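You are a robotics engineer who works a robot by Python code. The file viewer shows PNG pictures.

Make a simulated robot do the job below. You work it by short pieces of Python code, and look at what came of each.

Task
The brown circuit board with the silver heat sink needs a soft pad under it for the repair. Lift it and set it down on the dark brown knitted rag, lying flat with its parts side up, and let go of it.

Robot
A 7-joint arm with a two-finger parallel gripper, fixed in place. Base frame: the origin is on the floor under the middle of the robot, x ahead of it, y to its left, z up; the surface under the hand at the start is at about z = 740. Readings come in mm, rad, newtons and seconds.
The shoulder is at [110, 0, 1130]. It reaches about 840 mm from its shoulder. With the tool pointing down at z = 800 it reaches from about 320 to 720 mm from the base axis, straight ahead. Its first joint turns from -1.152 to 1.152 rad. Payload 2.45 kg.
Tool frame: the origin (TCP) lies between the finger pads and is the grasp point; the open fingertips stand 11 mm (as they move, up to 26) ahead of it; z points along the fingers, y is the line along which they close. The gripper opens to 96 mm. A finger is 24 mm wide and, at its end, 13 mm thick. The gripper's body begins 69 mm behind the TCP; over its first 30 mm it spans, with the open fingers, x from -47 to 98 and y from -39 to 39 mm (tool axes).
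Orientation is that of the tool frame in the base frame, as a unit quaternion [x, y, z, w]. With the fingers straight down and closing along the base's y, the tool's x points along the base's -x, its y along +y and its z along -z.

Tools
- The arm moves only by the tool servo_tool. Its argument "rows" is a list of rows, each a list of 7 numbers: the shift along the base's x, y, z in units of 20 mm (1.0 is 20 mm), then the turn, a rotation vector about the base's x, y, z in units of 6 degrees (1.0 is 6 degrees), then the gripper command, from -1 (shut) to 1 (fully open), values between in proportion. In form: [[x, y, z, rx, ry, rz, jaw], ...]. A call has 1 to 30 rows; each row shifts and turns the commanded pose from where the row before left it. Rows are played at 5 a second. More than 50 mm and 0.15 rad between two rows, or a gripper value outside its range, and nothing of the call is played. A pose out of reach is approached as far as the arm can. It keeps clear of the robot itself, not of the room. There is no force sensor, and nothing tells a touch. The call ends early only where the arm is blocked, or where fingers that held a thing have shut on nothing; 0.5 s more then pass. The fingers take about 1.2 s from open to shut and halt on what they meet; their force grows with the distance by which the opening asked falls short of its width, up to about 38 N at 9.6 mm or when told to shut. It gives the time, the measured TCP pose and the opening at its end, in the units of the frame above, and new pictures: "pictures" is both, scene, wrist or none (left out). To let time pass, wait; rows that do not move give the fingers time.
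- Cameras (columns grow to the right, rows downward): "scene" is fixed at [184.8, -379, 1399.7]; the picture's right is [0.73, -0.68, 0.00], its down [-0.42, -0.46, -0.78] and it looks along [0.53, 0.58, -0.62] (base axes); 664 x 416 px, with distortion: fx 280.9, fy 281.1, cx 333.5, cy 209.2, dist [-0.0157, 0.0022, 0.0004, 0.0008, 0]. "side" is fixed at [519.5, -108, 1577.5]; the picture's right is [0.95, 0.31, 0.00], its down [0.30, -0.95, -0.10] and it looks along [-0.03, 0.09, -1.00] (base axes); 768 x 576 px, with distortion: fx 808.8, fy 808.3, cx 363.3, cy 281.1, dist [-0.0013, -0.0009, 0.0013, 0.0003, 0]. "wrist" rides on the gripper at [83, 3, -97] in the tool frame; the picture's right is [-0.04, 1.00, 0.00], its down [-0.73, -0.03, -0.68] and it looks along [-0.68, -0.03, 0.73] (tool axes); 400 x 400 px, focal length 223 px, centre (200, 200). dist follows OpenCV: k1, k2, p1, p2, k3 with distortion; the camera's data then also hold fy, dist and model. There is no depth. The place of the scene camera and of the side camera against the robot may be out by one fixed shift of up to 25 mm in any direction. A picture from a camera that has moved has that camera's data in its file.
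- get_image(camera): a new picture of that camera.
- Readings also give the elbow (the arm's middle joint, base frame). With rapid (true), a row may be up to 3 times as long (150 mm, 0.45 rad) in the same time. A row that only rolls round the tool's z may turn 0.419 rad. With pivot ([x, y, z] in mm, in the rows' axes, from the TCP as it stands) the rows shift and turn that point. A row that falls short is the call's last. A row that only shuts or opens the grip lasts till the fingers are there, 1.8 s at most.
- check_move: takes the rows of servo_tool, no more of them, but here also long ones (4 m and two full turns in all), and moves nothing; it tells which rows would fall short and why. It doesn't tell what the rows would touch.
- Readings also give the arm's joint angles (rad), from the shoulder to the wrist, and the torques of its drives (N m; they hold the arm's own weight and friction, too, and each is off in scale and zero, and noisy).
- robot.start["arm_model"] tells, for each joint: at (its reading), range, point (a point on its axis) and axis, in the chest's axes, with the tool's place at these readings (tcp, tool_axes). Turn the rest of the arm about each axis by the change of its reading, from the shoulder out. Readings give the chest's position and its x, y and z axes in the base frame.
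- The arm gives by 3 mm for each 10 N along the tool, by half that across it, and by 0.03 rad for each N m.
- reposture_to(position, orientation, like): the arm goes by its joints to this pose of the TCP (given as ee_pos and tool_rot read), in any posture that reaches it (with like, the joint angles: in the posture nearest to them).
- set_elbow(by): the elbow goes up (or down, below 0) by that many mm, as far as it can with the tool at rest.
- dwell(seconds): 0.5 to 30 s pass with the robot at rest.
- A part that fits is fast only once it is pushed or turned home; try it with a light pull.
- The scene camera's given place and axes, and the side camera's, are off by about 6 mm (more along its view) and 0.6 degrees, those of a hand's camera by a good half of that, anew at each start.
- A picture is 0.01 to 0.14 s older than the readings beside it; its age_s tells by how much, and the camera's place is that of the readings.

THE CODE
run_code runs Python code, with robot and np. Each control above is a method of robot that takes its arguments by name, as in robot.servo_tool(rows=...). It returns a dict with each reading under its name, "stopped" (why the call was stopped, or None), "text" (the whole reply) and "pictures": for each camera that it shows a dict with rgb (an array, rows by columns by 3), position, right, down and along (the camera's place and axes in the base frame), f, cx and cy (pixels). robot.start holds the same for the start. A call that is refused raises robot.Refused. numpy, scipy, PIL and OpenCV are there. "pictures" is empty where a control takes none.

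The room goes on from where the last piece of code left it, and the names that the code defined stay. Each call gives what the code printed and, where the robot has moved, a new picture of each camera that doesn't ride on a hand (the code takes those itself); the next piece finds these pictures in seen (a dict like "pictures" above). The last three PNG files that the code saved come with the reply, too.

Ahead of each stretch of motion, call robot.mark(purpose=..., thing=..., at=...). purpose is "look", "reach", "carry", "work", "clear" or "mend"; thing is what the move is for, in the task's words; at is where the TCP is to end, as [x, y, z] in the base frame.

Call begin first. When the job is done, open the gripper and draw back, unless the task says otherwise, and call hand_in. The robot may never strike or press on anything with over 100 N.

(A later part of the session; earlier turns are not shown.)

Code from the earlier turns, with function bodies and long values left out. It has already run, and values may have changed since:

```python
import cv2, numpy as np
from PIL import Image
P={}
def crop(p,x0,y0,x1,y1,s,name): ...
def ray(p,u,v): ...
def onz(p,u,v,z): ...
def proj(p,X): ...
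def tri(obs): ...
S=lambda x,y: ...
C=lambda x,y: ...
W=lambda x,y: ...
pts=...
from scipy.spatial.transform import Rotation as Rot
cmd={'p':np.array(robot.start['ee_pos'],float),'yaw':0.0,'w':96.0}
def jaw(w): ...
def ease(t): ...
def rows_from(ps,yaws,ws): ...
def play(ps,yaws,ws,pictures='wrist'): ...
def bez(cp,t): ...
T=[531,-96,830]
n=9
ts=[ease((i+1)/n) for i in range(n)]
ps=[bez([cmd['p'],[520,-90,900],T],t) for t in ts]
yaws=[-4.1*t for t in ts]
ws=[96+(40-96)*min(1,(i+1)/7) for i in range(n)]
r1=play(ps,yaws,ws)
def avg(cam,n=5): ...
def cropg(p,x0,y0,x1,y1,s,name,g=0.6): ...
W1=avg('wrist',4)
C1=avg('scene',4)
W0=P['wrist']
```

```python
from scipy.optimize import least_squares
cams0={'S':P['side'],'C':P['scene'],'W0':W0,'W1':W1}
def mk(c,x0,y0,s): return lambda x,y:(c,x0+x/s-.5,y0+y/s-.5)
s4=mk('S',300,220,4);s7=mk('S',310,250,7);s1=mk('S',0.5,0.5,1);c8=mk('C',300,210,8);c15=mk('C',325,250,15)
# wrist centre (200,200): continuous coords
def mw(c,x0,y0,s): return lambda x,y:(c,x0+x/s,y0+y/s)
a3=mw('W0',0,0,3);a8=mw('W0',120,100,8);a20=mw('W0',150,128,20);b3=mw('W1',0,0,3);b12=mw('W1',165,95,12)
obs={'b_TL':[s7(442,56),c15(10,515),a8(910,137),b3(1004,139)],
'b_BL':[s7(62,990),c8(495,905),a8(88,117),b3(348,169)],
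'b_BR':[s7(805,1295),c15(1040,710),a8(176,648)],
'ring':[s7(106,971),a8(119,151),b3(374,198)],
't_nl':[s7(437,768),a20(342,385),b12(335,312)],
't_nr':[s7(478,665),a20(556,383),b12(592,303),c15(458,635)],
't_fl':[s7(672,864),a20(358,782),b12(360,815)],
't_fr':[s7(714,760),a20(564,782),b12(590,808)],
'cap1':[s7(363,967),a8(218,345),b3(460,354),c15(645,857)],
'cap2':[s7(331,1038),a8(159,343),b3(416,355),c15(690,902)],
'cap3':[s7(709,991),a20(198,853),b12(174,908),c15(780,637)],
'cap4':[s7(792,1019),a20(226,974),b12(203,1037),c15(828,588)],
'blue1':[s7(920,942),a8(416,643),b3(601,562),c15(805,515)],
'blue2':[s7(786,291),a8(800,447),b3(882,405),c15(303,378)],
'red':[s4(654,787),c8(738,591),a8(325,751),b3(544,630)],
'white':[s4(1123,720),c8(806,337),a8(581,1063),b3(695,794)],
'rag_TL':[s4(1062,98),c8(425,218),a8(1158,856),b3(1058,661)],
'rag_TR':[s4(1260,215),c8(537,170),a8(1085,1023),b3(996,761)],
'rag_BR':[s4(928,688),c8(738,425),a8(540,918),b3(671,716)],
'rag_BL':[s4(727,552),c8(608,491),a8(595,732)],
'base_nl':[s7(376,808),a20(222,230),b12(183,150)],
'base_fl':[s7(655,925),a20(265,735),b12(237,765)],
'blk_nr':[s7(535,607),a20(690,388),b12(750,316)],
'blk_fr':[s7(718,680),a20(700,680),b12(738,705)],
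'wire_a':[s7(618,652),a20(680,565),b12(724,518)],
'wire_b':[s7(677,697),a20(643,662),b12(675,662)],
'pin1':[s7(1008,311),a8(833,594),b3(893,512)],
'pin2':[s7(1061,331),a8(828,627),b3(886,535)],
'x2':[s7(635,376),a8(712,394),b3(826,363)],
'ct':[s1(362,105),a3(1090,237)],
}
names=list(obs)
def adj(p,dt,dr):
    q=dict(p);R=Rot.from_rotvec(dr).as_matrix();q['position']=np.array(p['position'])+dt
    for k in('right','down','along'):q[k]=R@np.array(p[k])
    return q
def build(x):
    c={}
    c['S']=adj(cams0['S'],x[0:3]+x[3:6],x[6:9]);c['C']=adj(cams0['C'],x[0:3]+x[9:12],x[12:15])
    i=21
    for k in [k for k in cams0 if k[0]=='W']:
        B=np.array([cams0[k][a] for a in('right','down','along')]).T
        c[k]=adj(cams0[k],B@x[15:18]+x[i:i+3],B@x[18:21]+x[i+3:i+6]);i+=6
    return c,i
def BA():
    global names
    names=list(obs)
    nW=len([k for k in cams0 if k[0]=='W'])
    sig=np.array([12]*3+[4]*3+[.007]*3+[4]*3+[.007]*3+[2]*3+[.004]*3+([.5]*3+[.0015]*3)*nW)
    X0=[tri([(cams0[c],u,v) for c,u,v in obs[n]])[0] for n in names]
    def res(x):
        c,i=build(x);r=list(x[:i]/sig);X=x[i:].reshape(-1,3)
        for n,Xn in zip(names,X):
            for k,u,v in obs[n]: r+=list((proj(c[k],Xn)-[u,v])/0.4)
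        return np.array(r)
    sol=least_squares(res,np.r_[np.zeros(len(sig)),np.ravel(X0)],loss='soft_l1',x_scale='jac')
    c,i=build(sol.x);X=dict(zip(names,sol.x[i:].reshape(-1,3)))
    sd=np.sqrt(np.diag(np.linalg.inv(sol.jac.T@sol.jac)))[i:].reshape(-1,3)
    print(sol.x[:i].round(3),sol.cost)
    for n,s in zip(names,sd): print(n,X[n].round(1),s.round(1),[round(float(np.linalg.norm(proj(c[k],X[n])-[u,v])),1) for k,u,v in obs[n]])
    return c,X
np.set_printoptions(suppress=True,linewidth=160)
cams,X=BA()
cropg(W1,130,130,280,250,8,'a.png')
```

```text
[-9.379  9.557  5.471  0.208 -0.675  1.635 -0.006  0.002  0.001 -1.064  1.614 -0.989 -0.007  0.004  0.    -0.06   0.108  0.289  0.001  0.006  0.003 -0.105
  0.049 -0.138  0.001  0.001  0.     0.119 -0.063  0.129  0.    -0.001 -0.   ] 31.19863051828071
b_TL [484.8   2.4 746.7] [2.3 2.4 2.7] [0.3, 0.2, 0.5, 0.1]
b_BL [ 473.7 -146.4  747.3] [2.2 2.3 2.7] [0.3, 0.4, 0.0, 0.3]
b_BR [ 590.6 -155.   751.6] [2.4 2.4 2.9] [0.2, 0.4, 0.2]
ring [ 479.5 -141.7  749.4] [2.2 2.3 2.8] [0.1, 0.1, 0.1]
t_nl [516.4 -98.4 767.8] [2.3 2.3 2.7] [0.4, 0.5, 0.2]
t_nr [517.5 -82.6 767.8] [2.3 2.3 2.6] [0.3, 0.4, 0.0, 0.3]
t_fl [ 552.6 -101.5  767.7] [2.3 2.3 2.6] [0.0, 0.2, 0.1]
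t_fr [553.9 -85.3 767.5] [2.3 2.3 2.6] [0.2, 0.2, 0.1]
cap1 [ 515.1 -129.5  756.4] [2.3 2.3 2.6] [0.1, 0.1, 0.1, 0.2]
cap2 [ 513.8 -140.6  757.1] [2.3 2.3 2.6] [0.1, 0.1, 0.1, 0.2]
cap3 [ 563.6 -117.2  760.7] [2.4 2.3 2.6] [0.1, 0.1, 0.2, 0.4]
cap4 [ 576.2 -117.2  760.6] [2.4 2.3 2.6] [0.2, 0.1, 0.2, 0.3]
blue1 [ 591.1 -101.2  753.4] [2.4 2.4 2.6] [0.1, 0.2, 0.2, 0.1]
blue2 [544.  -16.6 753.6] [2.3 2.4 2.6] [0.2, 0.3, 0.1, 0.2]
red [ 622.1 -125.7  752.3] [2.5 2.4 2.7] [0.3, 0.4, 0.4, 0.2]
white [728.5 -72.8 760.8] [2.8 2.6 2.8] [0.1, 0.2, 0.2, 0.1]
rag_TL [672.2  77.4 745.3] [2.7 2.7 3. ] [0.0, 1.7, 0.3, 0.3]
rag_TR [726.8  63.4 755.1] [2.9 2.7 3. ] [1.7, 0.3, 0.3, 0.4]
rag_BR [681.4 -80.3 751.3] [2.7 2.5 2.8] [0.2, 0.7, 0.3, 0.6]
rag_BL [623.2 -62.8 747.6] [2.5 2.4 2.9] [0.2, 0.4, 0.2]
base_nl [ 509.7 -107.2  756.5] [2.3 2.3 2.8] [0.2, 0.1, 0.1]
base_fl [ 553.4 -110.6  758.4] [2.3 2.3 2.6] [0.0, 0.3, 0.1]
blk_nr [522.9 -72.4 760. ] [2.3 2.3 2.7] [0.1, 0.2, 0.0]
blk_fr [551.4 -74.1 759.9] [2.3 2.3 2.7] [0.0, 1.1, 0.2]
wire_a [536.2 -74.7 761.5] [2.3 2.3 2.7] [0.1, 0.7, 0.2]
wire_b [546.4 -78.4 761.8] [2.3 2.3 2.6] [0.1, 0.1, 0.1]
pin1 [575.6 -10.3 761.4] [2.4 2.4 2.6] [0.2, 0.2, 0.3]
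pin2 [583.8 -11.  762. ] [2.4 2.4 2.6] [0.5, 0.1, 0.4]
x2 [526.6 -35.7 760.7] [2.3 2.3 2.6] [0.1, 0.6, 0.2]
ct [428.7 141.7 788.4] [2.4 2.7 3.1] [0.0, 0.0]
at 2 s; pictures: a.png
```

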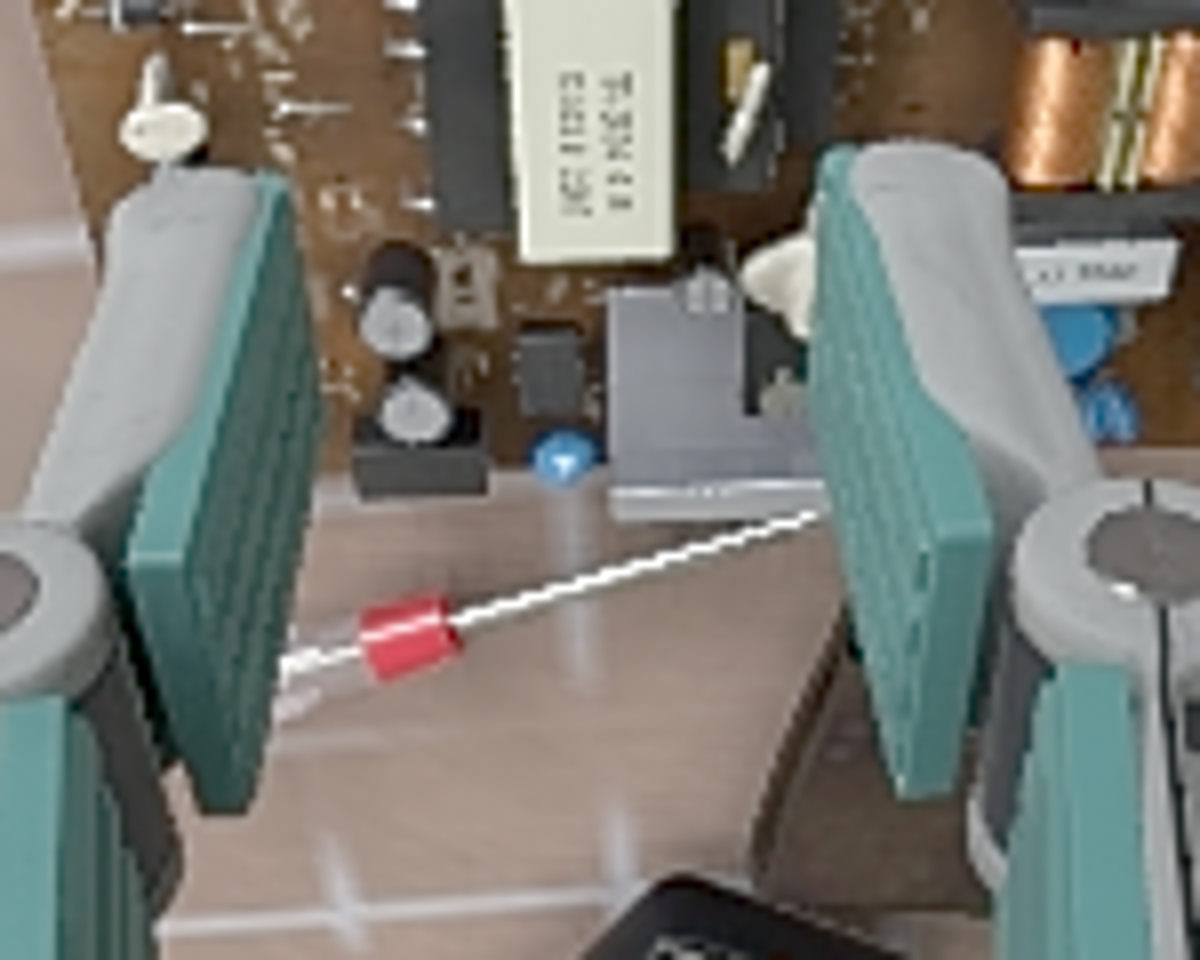

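```python
def toolcam(p,r):
    R=Rot.from_quat(r['tool_rot']).as_matrix();q=dict(p)
    q['position']=R.T@(np.array(p['position'])-np.array(r['ee_pos']))
    for k in('right','down','along'):q[k]=R.T@np.array(p[k])
    return q
for nm,cc in(('nominal',W1),('adj',cams['W1'])):
    tc=toolcam(cc,r1);print(nm,tc['position'],tc['right'],tc['along'])
    def onax(u,v,ax,val):
        o,d=ray(tc,u,v);return (o+d*(val-o[ax])/d[ax]).round(1)
    for xx in(10,12,14):
        print('pivot x',xx,[onax(u/3,v/3,0,xx) for u,v in[(146,698),(1068,667),(378,613),(824,597)]])
    # symmetric pairs, with known gap
    def pair(a,b,gap):
        o,d1=ray(tc,*a);o,d2=ray(tc,*b)
        s=np.linalg.lstsq(np.c_[-d1,d2],np.array([0,gap,0]),rcond=None)[0]
        return (o+d1*s[0]).round(1),(o+d2*s[1]).round(1)
    f=lambda x,y:(130+x/8,130+y/8)
    print('tip near',pair(f(287,178),f(822,152),39.5))
    print('tip far',pair(f(325,405),f(808,385),39.5))
    print('pad top near',pair(f(186,557),f(933,535),39.5))
    print('pad top far',pair(f(248,812),f(897,797),39.5))
    g=lambda x,y:(x/3,y/3)
    print('open tip near',pair(g(338,503),g(864,481),96))
    print('open tip far',pair(g(372,597),g(838,580),96))
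    print('open pad top near',pair(g(243,680),g(962,657),96))
    print('open pad top far',pair(g(300,772),g(919,751),96))
    print('trafo in tool',[ (Rot.from_quat(r1['tool_rot']).as_matrix().T@(X[k]-r1['ee_pos'])).round(1) for k in('t_nl','t_nr','t_fl','t_fr')])
```

```text
nominal [ 84.28651793   4.79144223 -96.94805298] [-0.03999514  0.99919477 -0.00174864] [-0.6784883  -0.02576645  0.73415013]
pivot x 10 [array([ 10. , -64.5, -34.7]), array([ 10. ,  68.6, -33.6]), array([ 10. , -34.3, -18.1]), array([ 10. ,  38.1, -17.5])]
pivot x 12 [array([ 12. , -62.7, -36.4]), array([ 12. ,  66.9, -35.3]), array([ 12. , -33.3, -20.2]), array([ 12. ,  37.2, -19.6])]
pivot x 14 [array([ 14. , -60.8, -38. ]), array([ 14. ,  65.2, -37. ]), array([ 14. , -32.2, -22.3]), array([ 14. ,  36.3, -21.8])]
tip near (array([ 16.2, -17.9,  19.3]), array([16.6, 21.5, 19.5]))
tip far (array([ -4.9, -17.8,  19.1]), array([-4.6, 21.7, 19.3]))
pad top near (array([ 20.9, -17.5, -27.2]), array([ 20.8,  22. , -27.2]))
pad top far (array([ -0.3, -17.5, -27.3]), array([ -0.4,  22. , -27.4]))
open tip near (array([ 15.7, -46.1,   5.8]), array([16.2, 49.9,  6.2]))
open tip far (array([ -7.7, -46.1,   5.6]), array([-7.3, 49.9,  6. ]))
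open pad top near (array([ 16.9, -46.1, -37.8]), array([ 17.1,  49.9, -37.5]))
open pad top far (array([ -4.7, -45.7, -38.2]), array([ -4.2,  50.3, -37.4]))
trafo in tool [array([15.3, -1.9, 62.9]), array([15.4, 13.9, 62.9]), array([-21. ,  -2.3,  63. ]), array([-21.2,  13.9,  63.2])]
adj [ 83.89007548   4.667245   -96.93795537] [-0.03848086  0.99921903 -0.00856719] [-0.67851815 -0.01972762  0.73430963]
pivot x 10 [array([ 10. , -63.6, -34.6]), array([ 10. ,  68.8, -34.3]), array([ 10. , -33.6, -18.3]), array([ 10. ,  38.5, -18.1])]
pivot x 12 [array([ 12. , -61.8, -36.3]), array([ 12.,  67., -36.]), array([ 12. , -32.5, -20.4]), array([ 12. ,  37.6, -20.2])]
pivot x 14 [array([ 14., -60., -38.]), array([ 14. ,  65.3, -37.7]), array([ 14. , -31.5, -22.5]), array([ 14. ,  36.6, -22.3])]
tip near (array([ 15.8, -17.2,  19.4]), array([16.1, 22.3, 19.6]))
tip far (array([ -5.3, -17. ,  19.2]), array([-5.1, 22.5, 19.4]))
pad top near (array([ 20.5, -17. , -27.1]), array([ 20.4,  22.5, -27.2]))
pad top far (array([ -0.6, -17. , -27.2]), array([ -0.8,  22.5, -27.4]))
open tip near (array([ 15.3, -45.3,   5.9]), array([15.7, 50.7,  6.2]))
open tip far (array([ -8. , -45.3,   5.8]), array([-7.8, 50.7,  5.9]))
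open pad top near (array([ 16.6, -45.6, -37.6]), array([ 16.6,  50.4, -37.6]))
open pad top far (array([ -5. , -45.2, -38. ]), array([ -4.8,  50.8, -37.6]))
trafo in tool [array([15.3, -1.9, 62.9]), array([15.4, 13.9, 62.9]), array([-21. ,  -2.3,  63. ]), array([-21.2,  13.9,  63.2])]
at 2 s; pictures: none, as the robot has not moved
```

```python
T=[537,-93.1,785];n=6
ts=[ease((i+1)/n) for i in range(n)]
ps=[bez([cmd['p'],[537,-93.1,810],T],t) for t in ts]
robot.mark(purpose='reach',thing='brown circuit board with the silver heat sink',at=T)
r2=play(ps,[-4.1-0.2*t for t in ts],[40]*n)
W2=avg('wrist',3);print(W2['position'])
cropg(W2,130,110,280,250,8,'a.png')
C2=avg('scene',3);cropg(C2,325,250,397,322,15,'c.png')
```

```text
clock: 3.9
ee_pos: [537.8, -94.7, 783.4]
tool_rot: [0.037, 0.999, -0.001, -0.001]
width: 39.5
joint angles: [0.206, 1.059, -0.012, 1.676, 0.021, 0.407, -0.159]
joint torques: [0.24, -11.44, 0.05, -2.79, -0.01, -0.01, -0.04]
elbow: [400.0, -59.9, 1261.9]
joints allow a turn about the tool's z of: [4.014, -3.665]
chest position: [109.3, 1.2, 1130.4]
chest axes: [[1.0, 0.0, 0.0], [0.0, 1.0, 0.0], [0.0, 0.0, 1.0]]
[454.2 -84.9 880.5]
at 4 s; pictures: scene, side, a.png, c.png
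```

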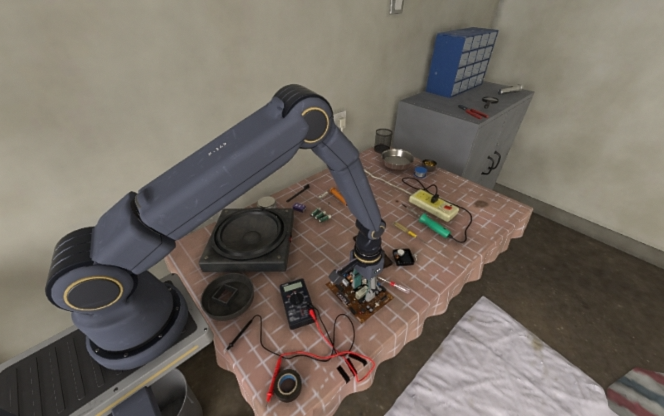

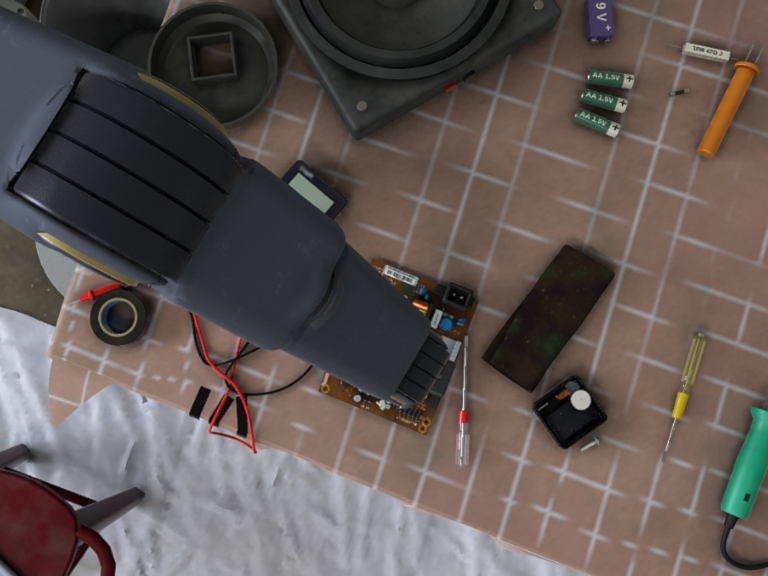

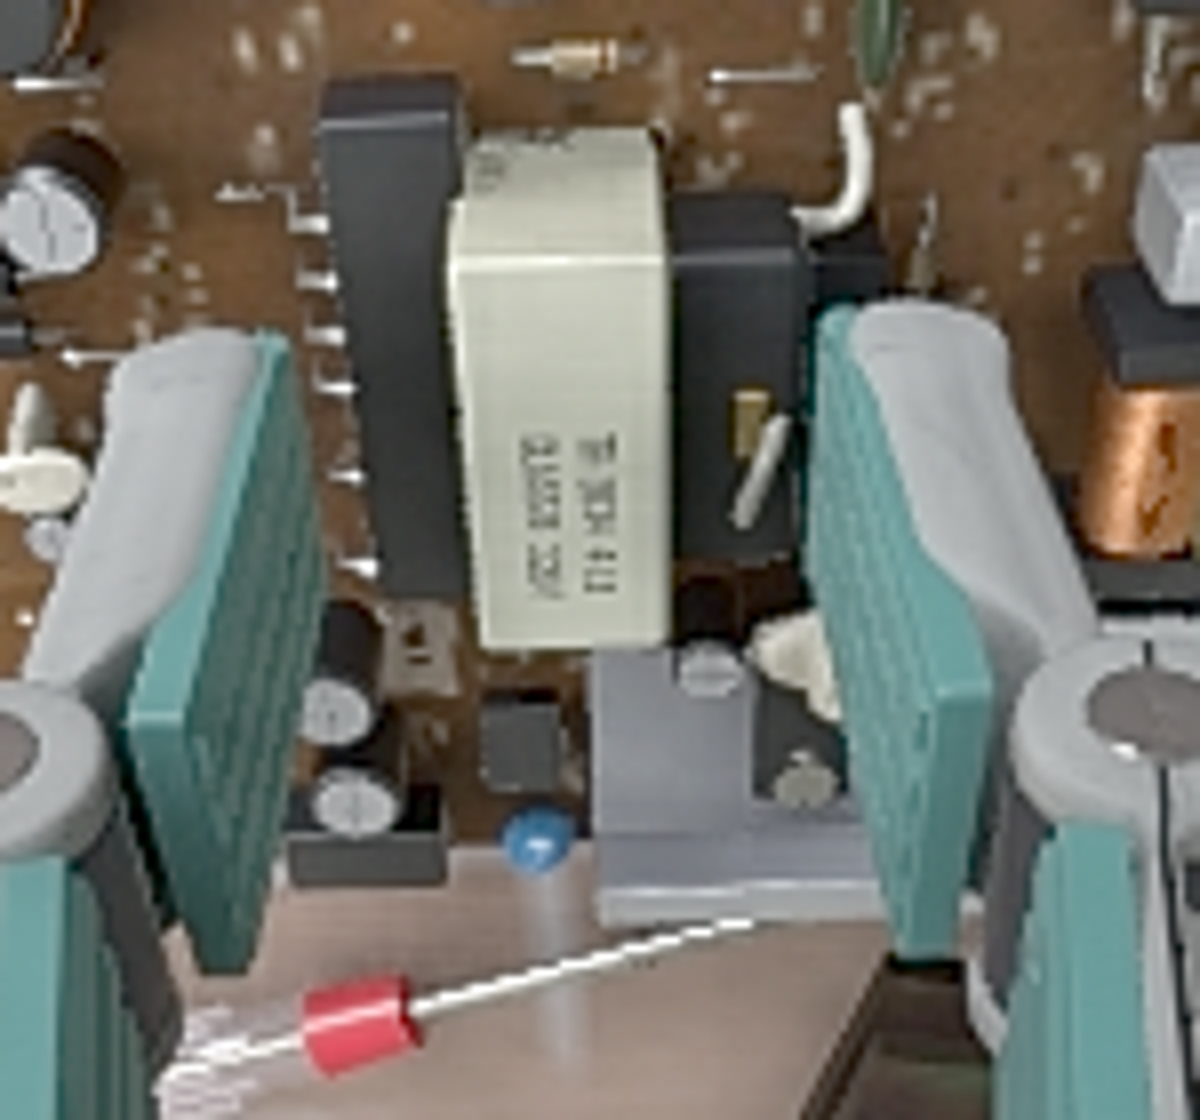

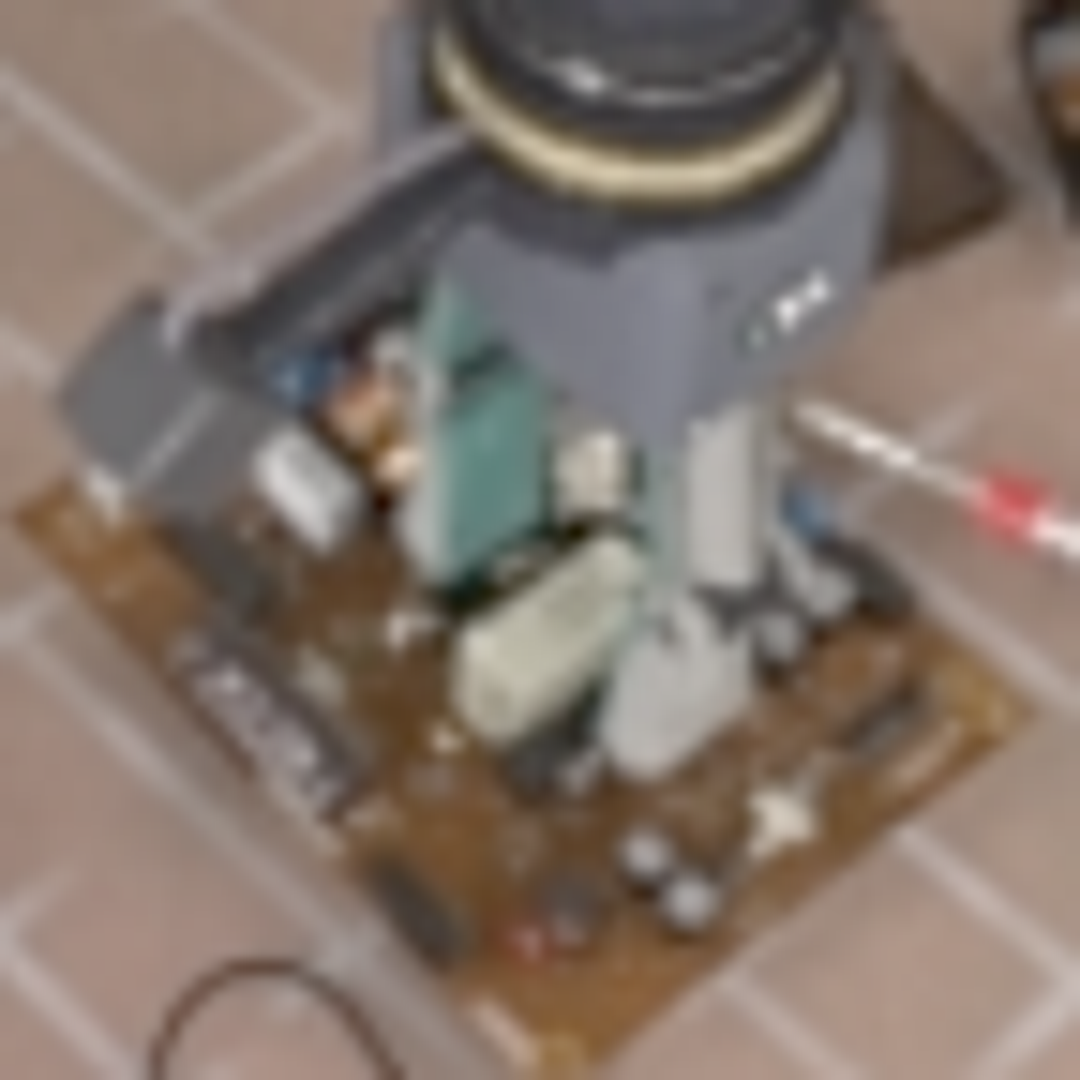

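```python
cams0['W2']=W2;d8=mw('W2',130,110,8)
for k,v in {'t_nl':(449,262),'t_nr':(670,256),'t_fl':(482,648),'t_fr':(668,643),'cap1':(47,221),'cap4':(356,803),'blue1':(538,840),'red':(360,1025),'base_nl':(320,122),'base_fl':(381,600),'blk_nr':(806,256),'blk_fr':(790,556),'wire_a':(778,420),'wire_b':(742,522)}.items(): obs[k].append(d8(*v))
cams,X=BA()
c2=cams['W2'];print(c2['position'])
f=lambda x,y:(130+x/8,110+y/8)
Rt=Rot.from_quat(r2['tool_rot']).as_matrix()
for gap in (39.5,40.7,42):
  for a,b in[(f(287,338),f(822,312)),(f(325,565),f(808,545))]:
    o,d1=ray(c2,*a);o,d2=ray(c2,*b)
    s=np.linalg.lstsq(np.c_[-d1,d2],Rt[:,1]*gap,rcond=None)[0]
    A,B=o+d1*s[0],o+d2*s[1]
    print(gap,A.round(1),B.round(1),'scene',((proj(cams['C'],B)+.5-[325,250])*15).round(),((proj(cams['C'],B+cams['W1']['position']-c2['position'])+.5-[325,250])*15).round())
```

```text
[-9.705  9.473  7.442  0.442 -0.356  1.764 -0.007  0.002 -0.    -1.348  1.235 -0.936 -0.009  0.007 -0.001  0.096  0.069  0.299  0.003  0.004  0.002 -0.268
  0.041 -0.123  0.001  0.001  0.    -0.094 -0.48  -0.541 -0.     0.    -0.001  0.469  0.361  1.539  0.    -0.001  0.   ] 39.11751762978851
b_TL [484.2   2.1 744.8] [2.3 2.3 2.9] [0.3, 0.3, 0.5, 0.2]
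b_BL [ 472.9 -147.3  745.8] [2.2 2.2 2.9] [0.4, 0.4, 0.1, 0.3]
b_BR [ 590.4 -156.1  749.5] [2.4 2.3 3.1] [0.1, 0.4, 0.2]
ring [ 478.7 -142.7  747.8] [2.2 2.2 3. ] [0.0, 0.1, 0.0]
t_nl [516.  -99.1 765.7] [2.3 2.2 2.8] [0.4, 0.5, 0.0, 0.1]
t_nr [517.  -83.3 766.1] [2.3 2.2 2.8] [0.3, 0.4, 0.0, 0.2, 0.0]
t_fl [ 552.4 -102.1  765.3] [2.3 2.2 2.7] [0.2, 0.3, 0.2, 0.4]
t_fr [553.7 -86.1 765.3] [2.3 2.2 2.7] [0.2, 0.2, 0.3, 0.1]
cap1 [ 514.5 -130.4  755. ] [2.2 2.2 2.8] [0.1, 0.1, 0.1, 0.3, 0.1]
cap2 [ 513.2 -141.5  755.4] [2.2 2.2 2.8] [0.1, 0.1, 0.1, 0.2]
cap3 [ 563.3 -118.1  758.8] [2.3 2.2 2.8] [0.1, 0.1, 0.2, 0.4]
cap4 [ 576.  -118.   758.7] [2.4 2.2 2.8] [0.3, 0.1, 0.2, 0.3, 0.0]
blue1 [ 591.  -102.   751.3] [2.4 2.3 2.8] [0.1, 0.3, 0.1, 0.1, 0.1]
blue2 [543.7 -17.  751.5] [2.3 2.3 2.9] [0.2, 0.3, 0.1, 0.2]
red [ 622.2 -126.9  749.8] [2.5 2.3 2.9] [0.5, 0.5, 0.4, 0.2, 0.4]
white [729.3 -73.6 758.2] [2.8 2.4 3.2] [0.1, 0.2, 0.2, 0.1]
rag_TL [672.7  77.5 742.4] [2.7 2.6 3.2] [0.0, 1.7, 0.3, 0.3]
rag_TR [727.7  63.4 752.1] [2.9 2.7 3.3] [1.7, 0.3, 0.4, 0.5]
rag_BR [681.9 -81.1 748.7] [2.7 2.4 3.1] [0.2, 0.7, 0.2, 0.6]
rag_BL [623.3 -63.5 745.2] [2.5 2.3 3.2] [0.2, 0.4, 0.2]
base_nl [ 509.1 -108.   755. ] [2.3 2.2 2.9] [0.2, 0.0, 0.2, 0.1]
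base_fl [ 553.1 -111.5  756.4] [2.3 2.2 2.8] [0.0, 0.3, 0.1, 0.0]
blk_nr [522.4 -73.  758.3] [2.3 2.2 2.8] [0.1, 0.2, 0.0, 0.1]
blk_fr [551.1 -74.9 758.1] [2.3 2.2 2.8] [0.0, 1.2, 0.2, 0.1]
wire_a [535.9 -75.5 759.7] [2.3 2.2 2.8] [0.0, 0.6, 0.4, 0.3]
wire_b [546.1 -79.  759.4] [2.3 2.2 2.8] [0.0, 0.1, 0.3, 0.2]
pin1 [575.4 -10.7 759.2] [2.4 2.3 2.8] [0.2, 0.2, 0.3]
pin2 [583.7 -11.4 759.8] [2.4 2.3 2.9] [0.5, 0.1, 0.4]
x2 [526.2 -36.2 758.8] [2.3 2.3 2.8] [0.1, 0.6, 0.1]
ct [428.  142.2 786.6] [2.4 2.7 3.2] [0.1, 0.1]
[454.93177088 -84.47354462 881.86641579]
39.5 [ 520.8 -111.9  765.4] [523.4 -72.5 765.1] scene [443. 580.] [439. 451.]
39.5 [ 541.8 -113.4  765.5] [544.6 -74.  765.3] scene [529. 517.] [529. 388.]
40.7 [ 522.8 -112.8  761.9] [525.4 -72.1 761.6] scene [448. 583.] [444. 456.]
40.7 [ 544.5 -114.3  761.9] [547.3 -73.7 761.7] scene [537. 520.] [537. 391.]
42 [ 524.9 -113.7  758. ] [527.7 -71.7 757.7] scene [454. 588.] [451. 461.]
42 [ 547.3 -115.2  758.1] [550.2 -73.3 757.9] scene [545. 522.] [546. 394.]
at 4 s; pictures: none, as the robot has not moved
```

```python
T=[537,-93.1,784.2]
robot.mark(purpose='reach',thing='brown circuit board with the silver heat sink',at=T)
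r3=play([T,T],[-4.3]*2,[0,0])
W3=avg('wrist',2);print(W3['position'])
cropg(W3,130,110,280,250,8,'a.png')
```

```text
clock: 5.7
ee_pos: [536.3, -94.5, 783.6]
tool_rot: [0.037, 0.999, -0.001, 0.0]
width: 16.1
joint angles: [0.206, 1.061, -0.012, 1.677, 0.021, 0.405, -0.159]
joint torques: [0.69, -11.85, 0.26, -2.53, -0.01, -0.09, -0.11]
elbow: [400.0, -59.9, 1261.9]
joints allow a turn about the tool's z of: [4.014, -3.665]
chest position: [109.3, 1.2, 1130.4]
chest axes: [[1.0, 0.0, 0.0], [0.0, 1.0, 0.0], [0.0, 0.0, 1.0]]
[455.4 -84.6 881.1]
at 6 s; pictures: scene, side, a.png
```

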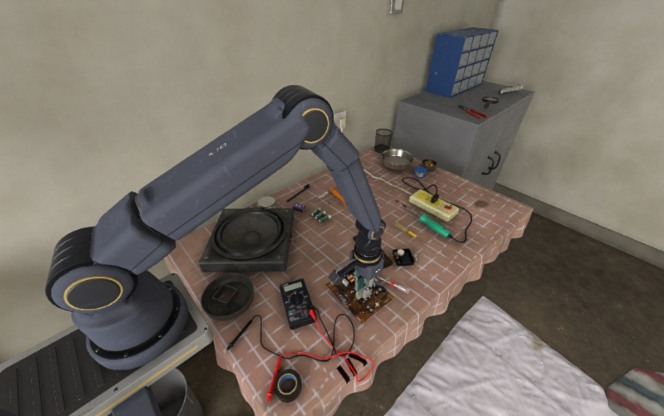

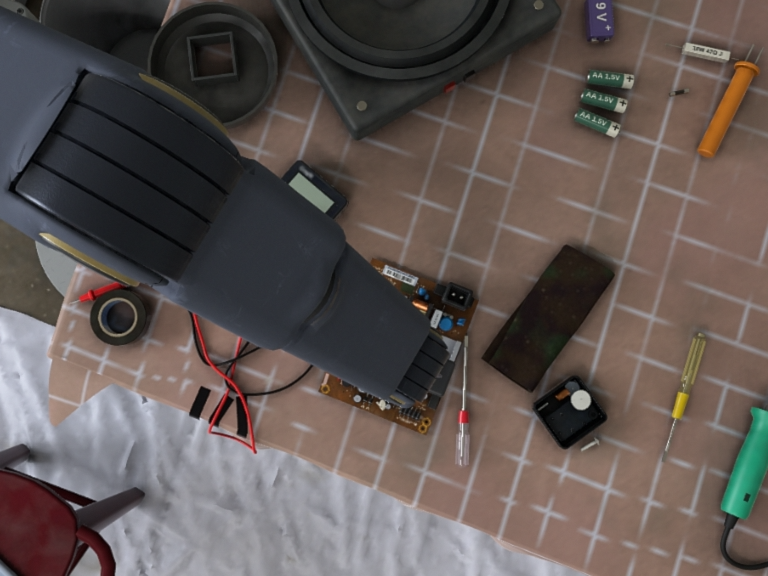

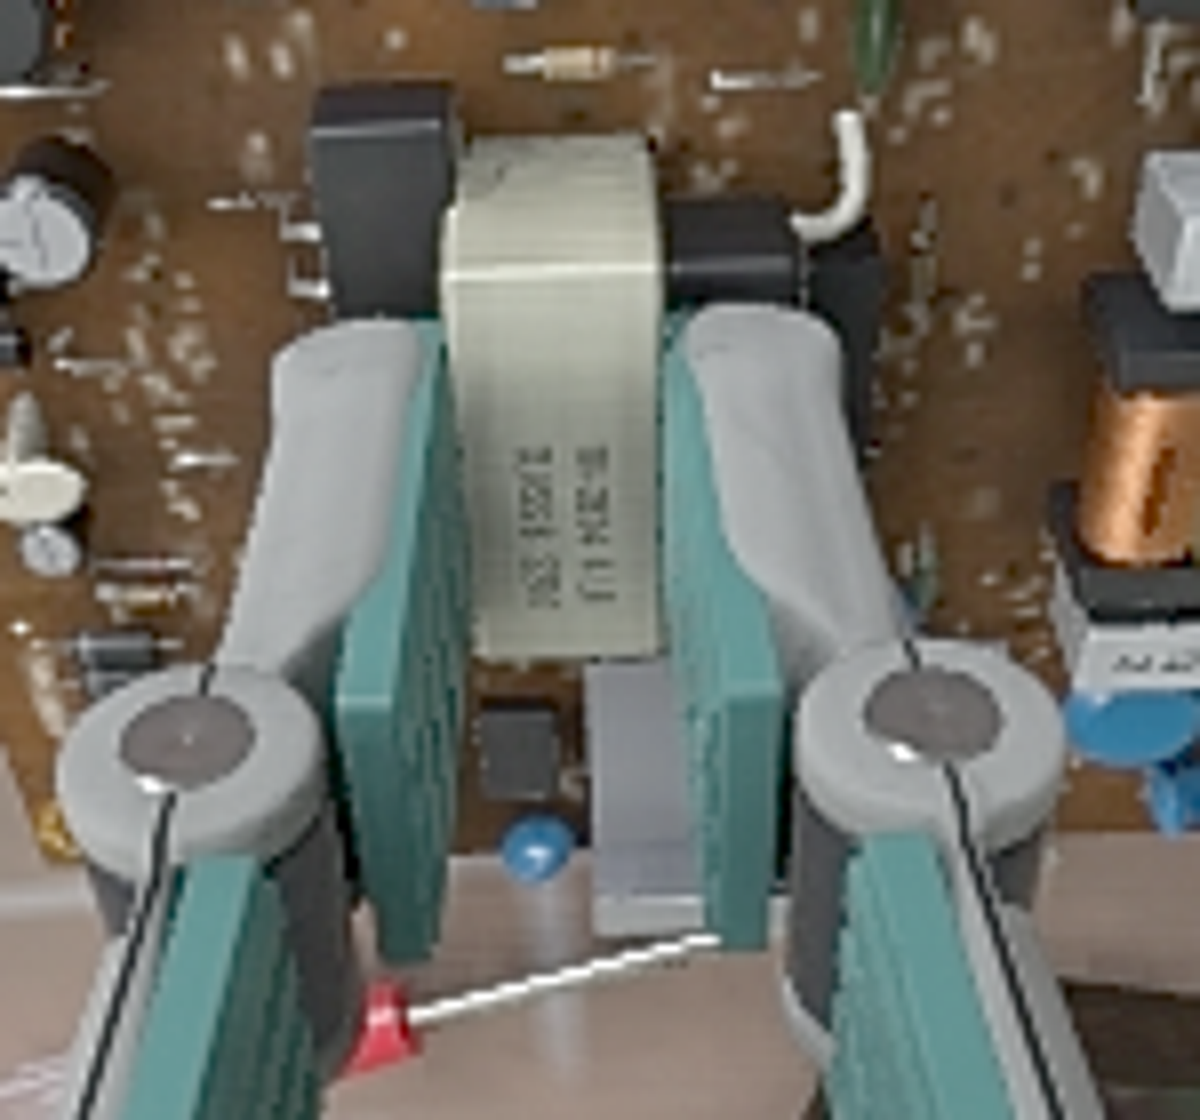

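```python
cS=cams['S']
g=lambda x,y,z:onz(cS,300+x/4-.5,220+y/4-.5,z)
rag=np.array([g(727,552,745),g(928,688,748),g(1260,215,748),g(1062,98,748)])
ragtop=np.array([g(755,568,748),g(928,688,748),g(1260,215,748),g(1062,98,748),g(900,320,748)])
box=np.array([g(1100,620,752),g(1228,785,758),g(1060,918,758),g(928,748,748)])
sd=np.array([g(665,465,743),g(650,980,748)])
h=lambda x,y:onz(cS,310+x/7-.5,250+y/7-.5,746)
board=np.array([h(442,56),h(62,990),h(805,1295),h(1185,352)])
print(rag.round(1),box.round(1),sd.round(1),board.round(1),rag.mean(0),board.mean(0),sep='\n')
G=np.mean([X[k] for k in('t_nl','t_nr','t_fl','t_fr')],0)
def placed(dyaw,c):
    R=Rot.from_euler('z',dyaw,degrees=True).as_matrix()[:2,:2];bc=board.mean(0)[:2]
    return (board[:,:2]-bc)@R.T+c,(cmd['p'][:2]-bc)@R.T+c
def dist(poly,pts,closed=True):
    Q=np.concatenate([np.linspace(a,b,30) for a,b in zip(pts,np.roll(pts,-1,0))])[:,:2]
    return min(-cv2.pointPolygonTest(poly.astype(np.float32),(float(q[0]),float(q[1])),True) for q in Q)
rc=rag.mean(0)[:2]
for dy in(-15,-22,-28,-34):
    for off in[(0,0),(-4,5),(-4,10),(-7,8)]:
        B,t=placed(dy,rc+off)
        print(dy,off,'box',round(dist(B,box),1),'sd',round(dist(B,sd),1),'cover',round(cv2.intersectConvexConvex(B.astype(np.float32),rag[:,:2].astype(np.float32))[0]/cv2.contourArea(rag[:,:2].astype(np.float32)),2),t.round(1))
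cropg(W1,190,195,370,285,7,'a.png',0.5)
cropg(C1,345,222,420,280,15,'b.png',0.5)
cropg(avg('side',3),470,230,630,460,5,'c.png',0.5)
```

```text
[[623.3 -63.3 745. ]
 [682.1 -80.9 748. ]
 [729.4  62.6 748. ]
 [671.7  76.3 748. ]]
[[ 718.3  -51.   752. ]
 [ 759.2  -81.2  758. ]
 [ 728.2 -126.   758. ]
 [ 686.5  -95.5  748. ]]
[[ 601.6  -46.5  743. ]
 [ 635.9 -173.2  748. ]]
[[ 484.5    1.7  746. ]
 [ 473.4 -147.4  746. ]
 [ 590.7 -156.2  746. ]
 [ 603.2   -6.8  746. ]]
[676.61556172  -1.30688861 747.25      ]
[537.97146287 -77.1706873  746.        ]
-15 (0, 0) box -11.4 sd -3.6 cover 0.99 [671.6 -16.4]
-15 (-4, 5) box -6.4 sd -4.0 cover 0.98 [667.6 -11.4]
-15 (-4, 10) box -4.2 sd 0.8 cover 0.95 [667.6  -6.4]
-15 (-7, 8) box -3.1 sd -2.1 cover 0.97 [664.6  -8.4]
-22 (0, 0) box -6.0 sd -1.1 cover 0.99 [669.7 -15.7]
-22 (-4, 5) box -0.7 sd 1.6 cover 0.98 [665.7 -10.7]
-22 (-4, 10) box 2.2 sd 6.1 cover 0.96 [665.7  -5.7]
-22 (-7, 8) box 3.4 sd 3.0 cover 0.98 [662.7  -7.7]
-28 (0, 0) box 0.1 sd 3.5 cover 0.98 [668.3 -14.9]
-28 (-4, 5) box 6.3 sd 5.6 cover 0.98 [664.3  -9.9]
-28 (-4, 10) box 9.2 sd 9.8 cover 0.97 [664.3  -4.9]
-28 (-7, 8) box 10.5 sd 6.5 cover 0.98 [661.3  -6.9]
-34 (0, 0) box 4.4 sd 7.1 cover 0.98 [666.9 -14. ]
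-34 (-4, 5) box 10.6 sd 8.6 cover 0.98 [662.9  -9. ]
-34 (-4, 10) box 13.8 sd 12.5 cover 0.97 [662.9  -4. ]
-34 (-7, 8) box 14.8 sd 9.1 cover 0.98 [659.9  -6. ]
at 6 s; pictures: a.png, b.png, c.png
```

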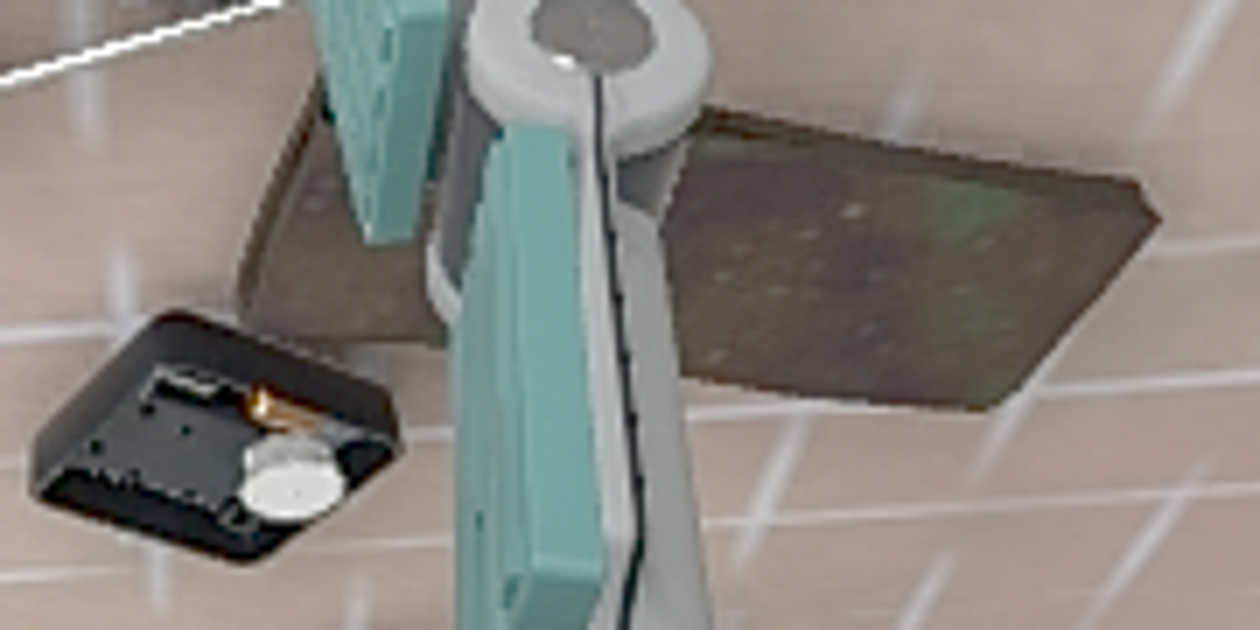

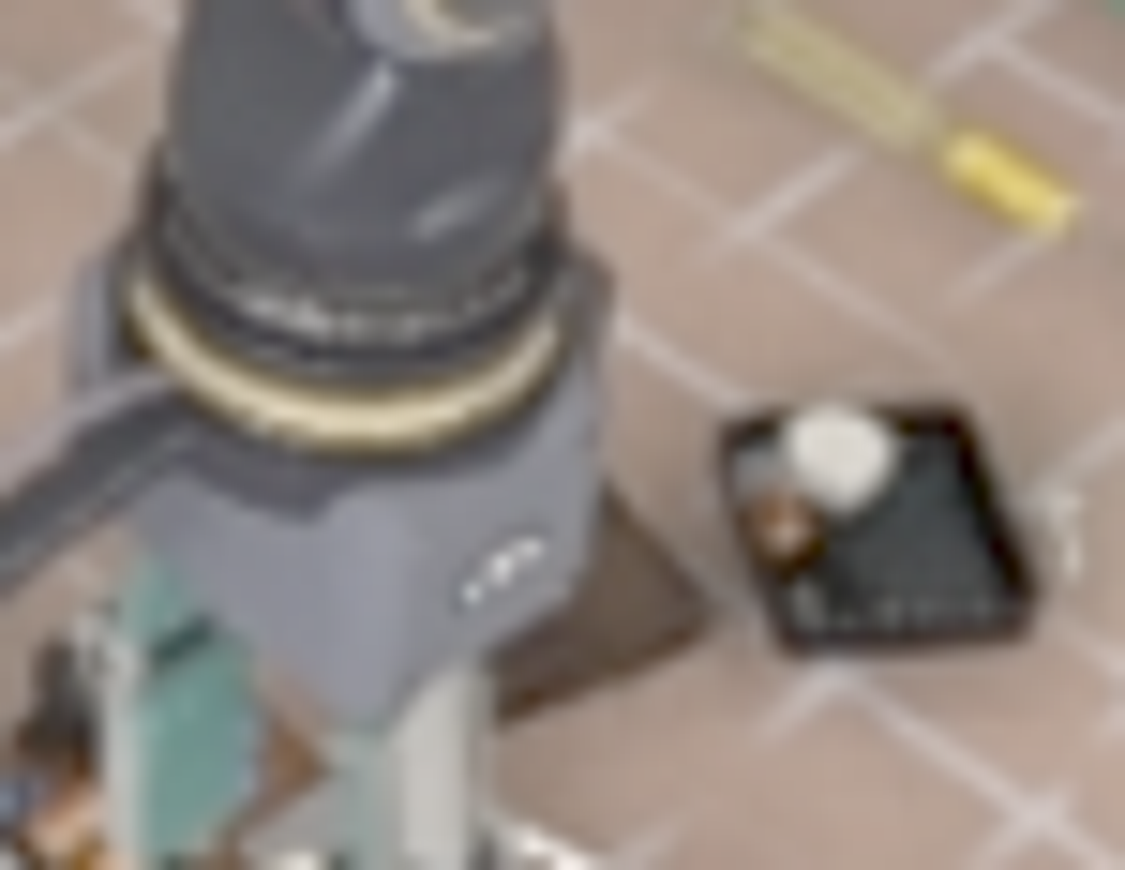

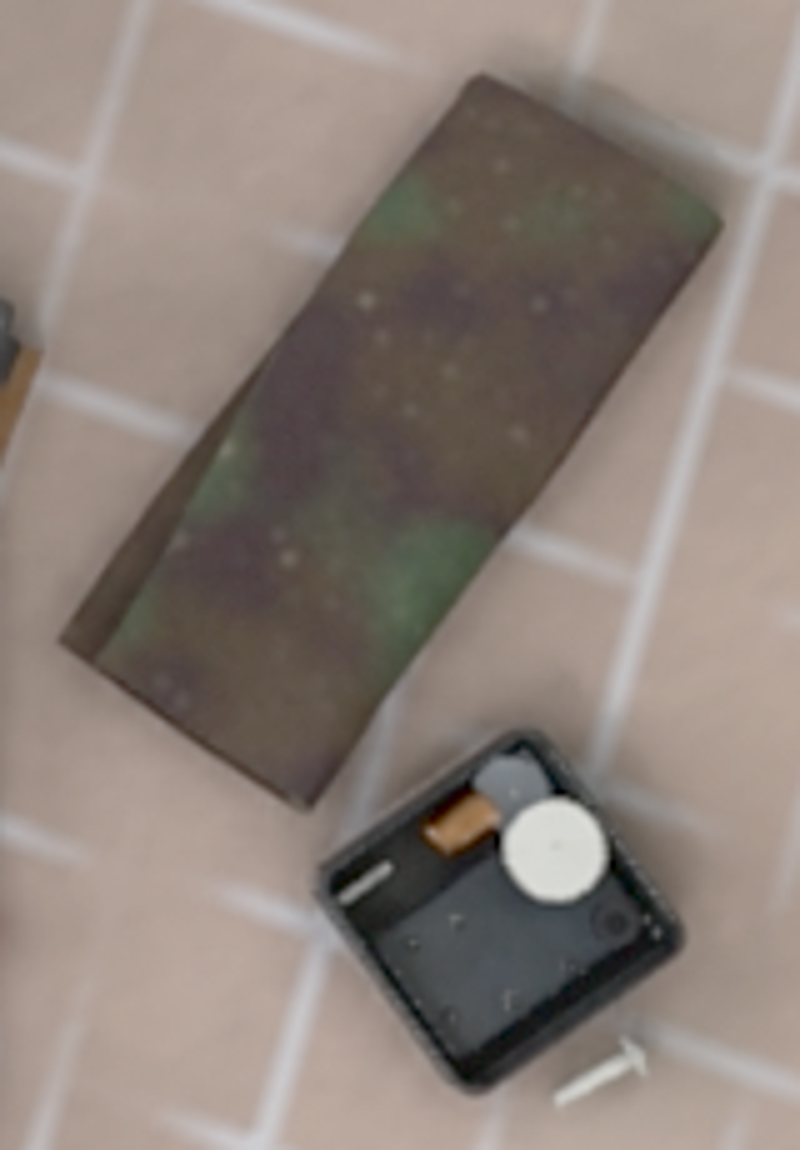

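```python
e7=mw('W1',190,195,7);s5=mk('S',470,230,5)
def T3(*o): return tri([(cams[c],u,v) for c,u,v in o])
print('speck',T3(e7(853,210),s5(366,300)),'speck2',T3(e7(713,357),s5(518,433)),'TLtop',T3(e7(1163,218),s5(482,73)),'TLbot',T3(e7(1140,180),s5(476,76)))
print('table',T3(e7(122,328),s5(325,935)),T3(e7(1030,394),s5(768,175)))
T=[540,-91,819];n=6
ts=[ease((i+1)/n) for i in range(n)]
ps=[bez([cmd['p'],[537,-93.1,808],T],t) for t in ts]
robot.mark(purpose='carry',thing='brown circuit board with the silver heat sink',at=[664.4,-7.3,792])
r4=play(ps,[-4.3]*n,[0]*n)
W4=avg('wrist',2)
Image.fromarray(np.hstack([W3['rgb'][:300],W4['rgb'][:300]])).resize((1600,600),Image.BICUBIC).save('a.png')
cropg(avg('scene',2),315,222,425,325,10,'b.png',0.7)
```

```text
speck (array([662.2,  22.8, 752.9]), [0.0, 0.0]) speck2 (array([699.6,   5.4, 754.5]), [0.3, 0.3]) TLtop (array([671.6,  76. , 752.3]), [0.4, 0.4]) TLbot (array([672.3,  76.9, 743. ]), [0.4, 0.4])
table (array([ 693.5, -104. ,  742.8]), [0.3, 0.3]) (array([736. ,  75.8, 743.8]), [1.0, 1.0])
clock: 7.1
ee_pos: [540.7, -92.5, 819.1]
tool_rot: [0.037, 0.999, -0.002, -0.001]
width: 16.1
joint angles: [0.199, 0.97, -0.016, 1.707, 0.021, 0.464, -0.152]
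joint torques: [0.2, -11.79, -0.05, -3.69, 0.03, 0.07, -0.03]
elbow: [386.0, -56.7, 1288.9]
joints allow a turn about the tool's z of: [4.014, -3.665]
chest position: [109.3, 1.2, 1130.4]
chest axes: [[1.0, 0.0, 0.0], [0.0, 1.0, 0.0], [0.0, 0.0, 1.0]]
at 7 s; pictures: scene, side, a.png, b.png
```

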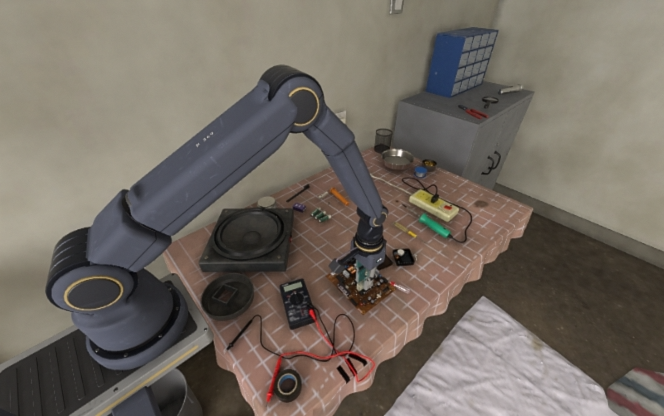

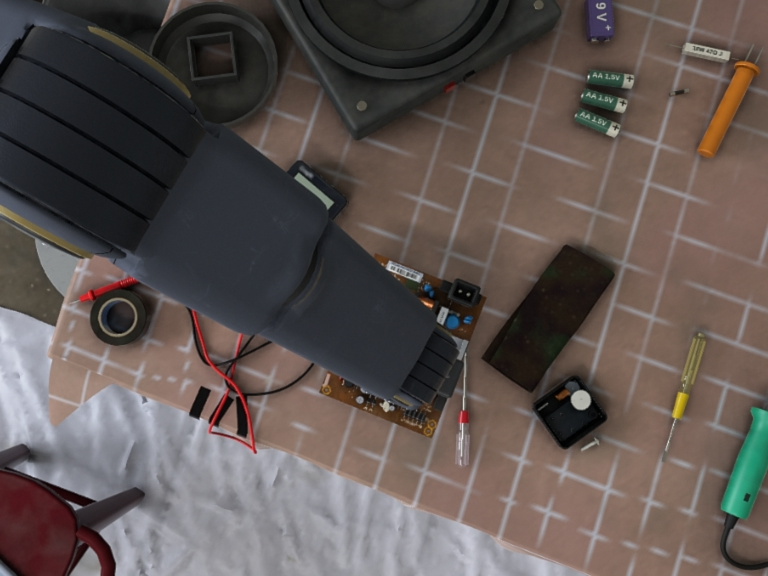

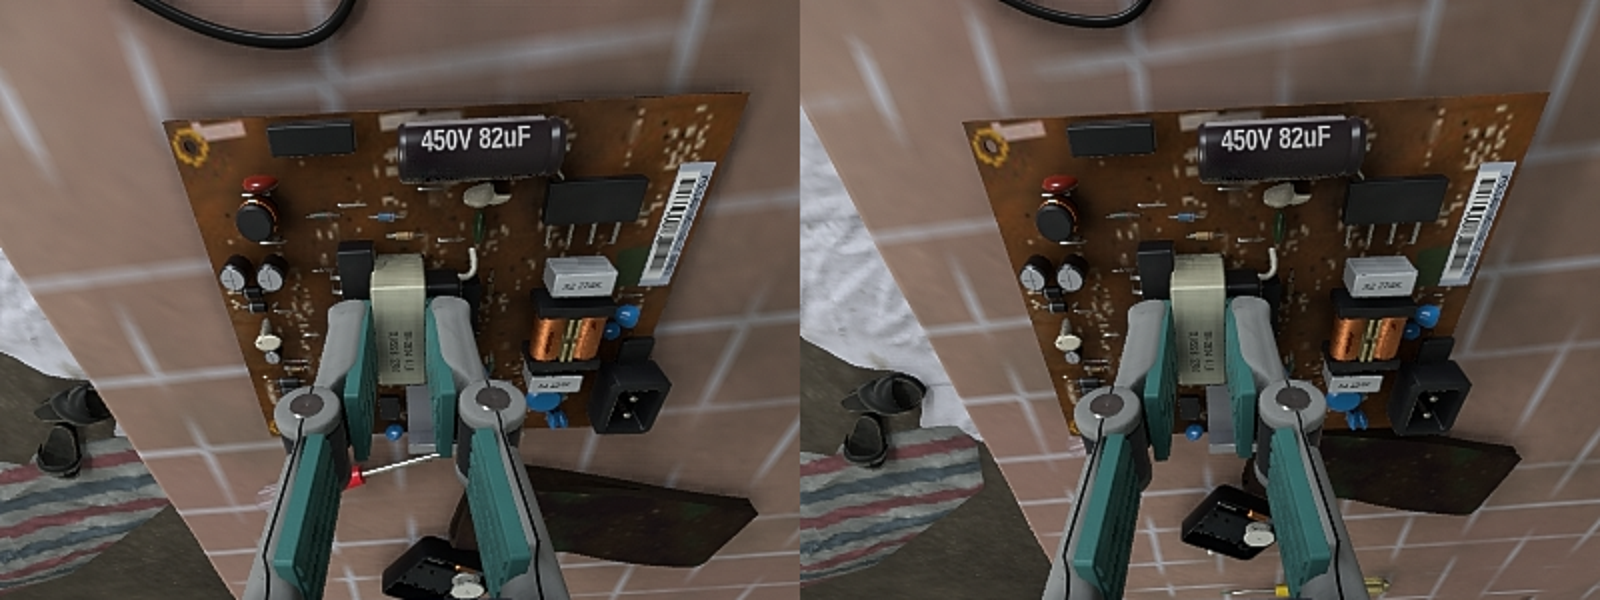

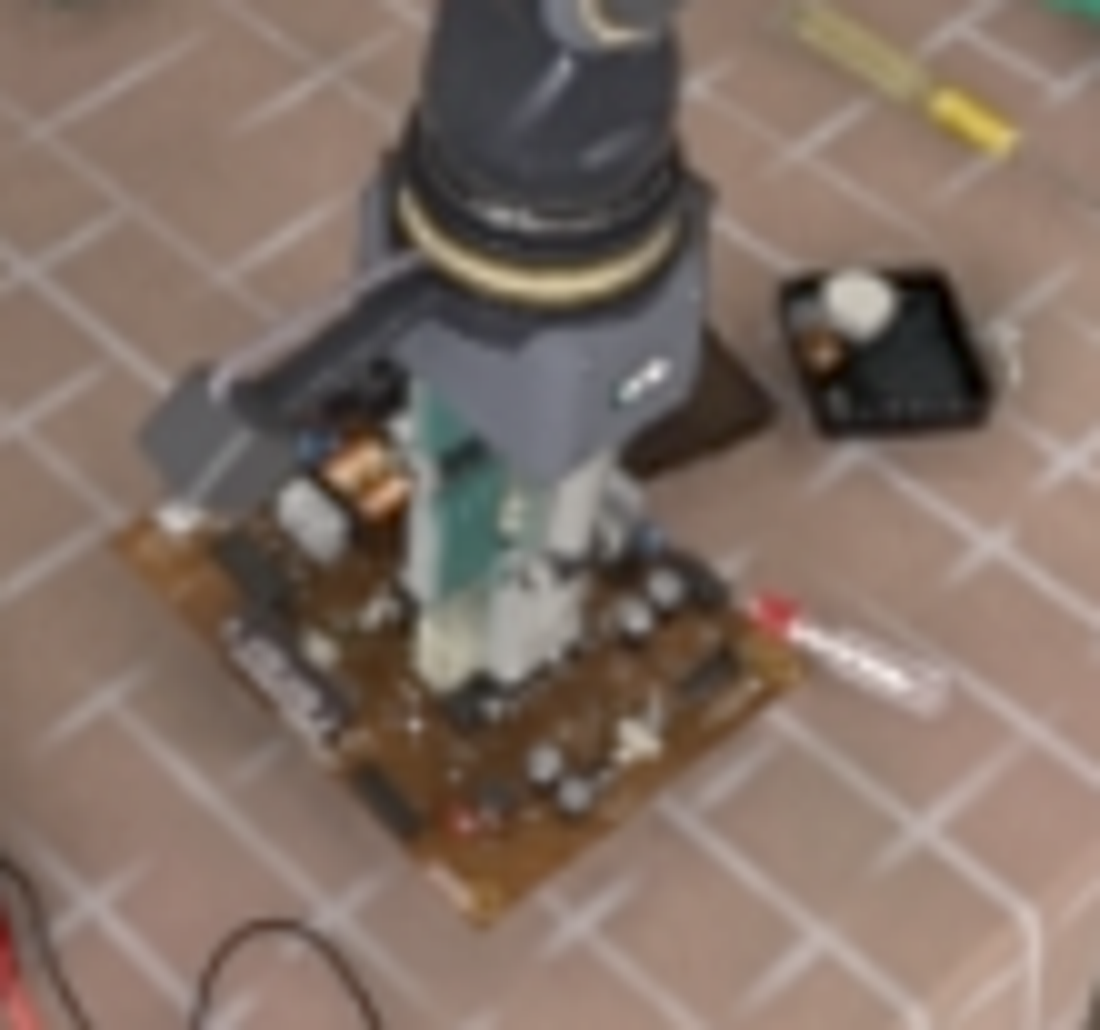

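```python
B,t=placed(-32,rc+[-3,7]);print(t,dist(B,box),dist(B,sd))
T=[t[0],t[1],807];n=11
ts=[ease((i+1)/n) for i in range(n)]
ps=[bez([cmd['p'],[570,-68,830],[t[0]-8,t[1]-2,832],T],s) for s in ts]
yaws=[-4.3-32*s for s in ts]
ck=robot.check_move(rows=rows_from(ps,yaws,[0]*n))['text'];print(ck)
if 'every row' in ck:
    robot.mark(purpose='carry',thing='brown circuit board with the silver heat sink',at=[float(t[0]),float(t[1]),793])
    r5=play(ps,yaws,[0]*n)
    W5=avg('wrist',2);cropg(W5,0,0,400,300,3,'a.png',0.8)
    cropg(avg('scene',2),330,205,430,295,10,'b.png',0.7)
    cropg(avg('side',2),440,200,680,470,4,'c.png',0.7)
```

```text
[668.00743956  -7.10977181] 10.496501470247939 9.871643272552221
every row is in reach
clock: 9.8
ee_pos: [669.5, -7.6, 807.3]
tool_rot: [0.312, 0.95, -0.001, -0.001]
width: 16.1
joint angles: [-0.065, 1.279, -0.169, 1.014, 0.213, 0.862, 0.511]
joint torques: [-0.13, -14.87, -0.83, -4.43, -0.01, -0.1, -0.05]
elbow: [424.5, 14.4, 1196.4]
joints allow a turn about the tool's z of: [2.793, -4.014]
chest position: [109.3, 1.2, 1130.4]
chest axes: [[1.0, 0.0, 0.0], [0.0, 1.0, 0.0], [0.0, 0.0, 1.0]]
at 10 s; pictures: scene, side, a.png, b.png, c.png
```

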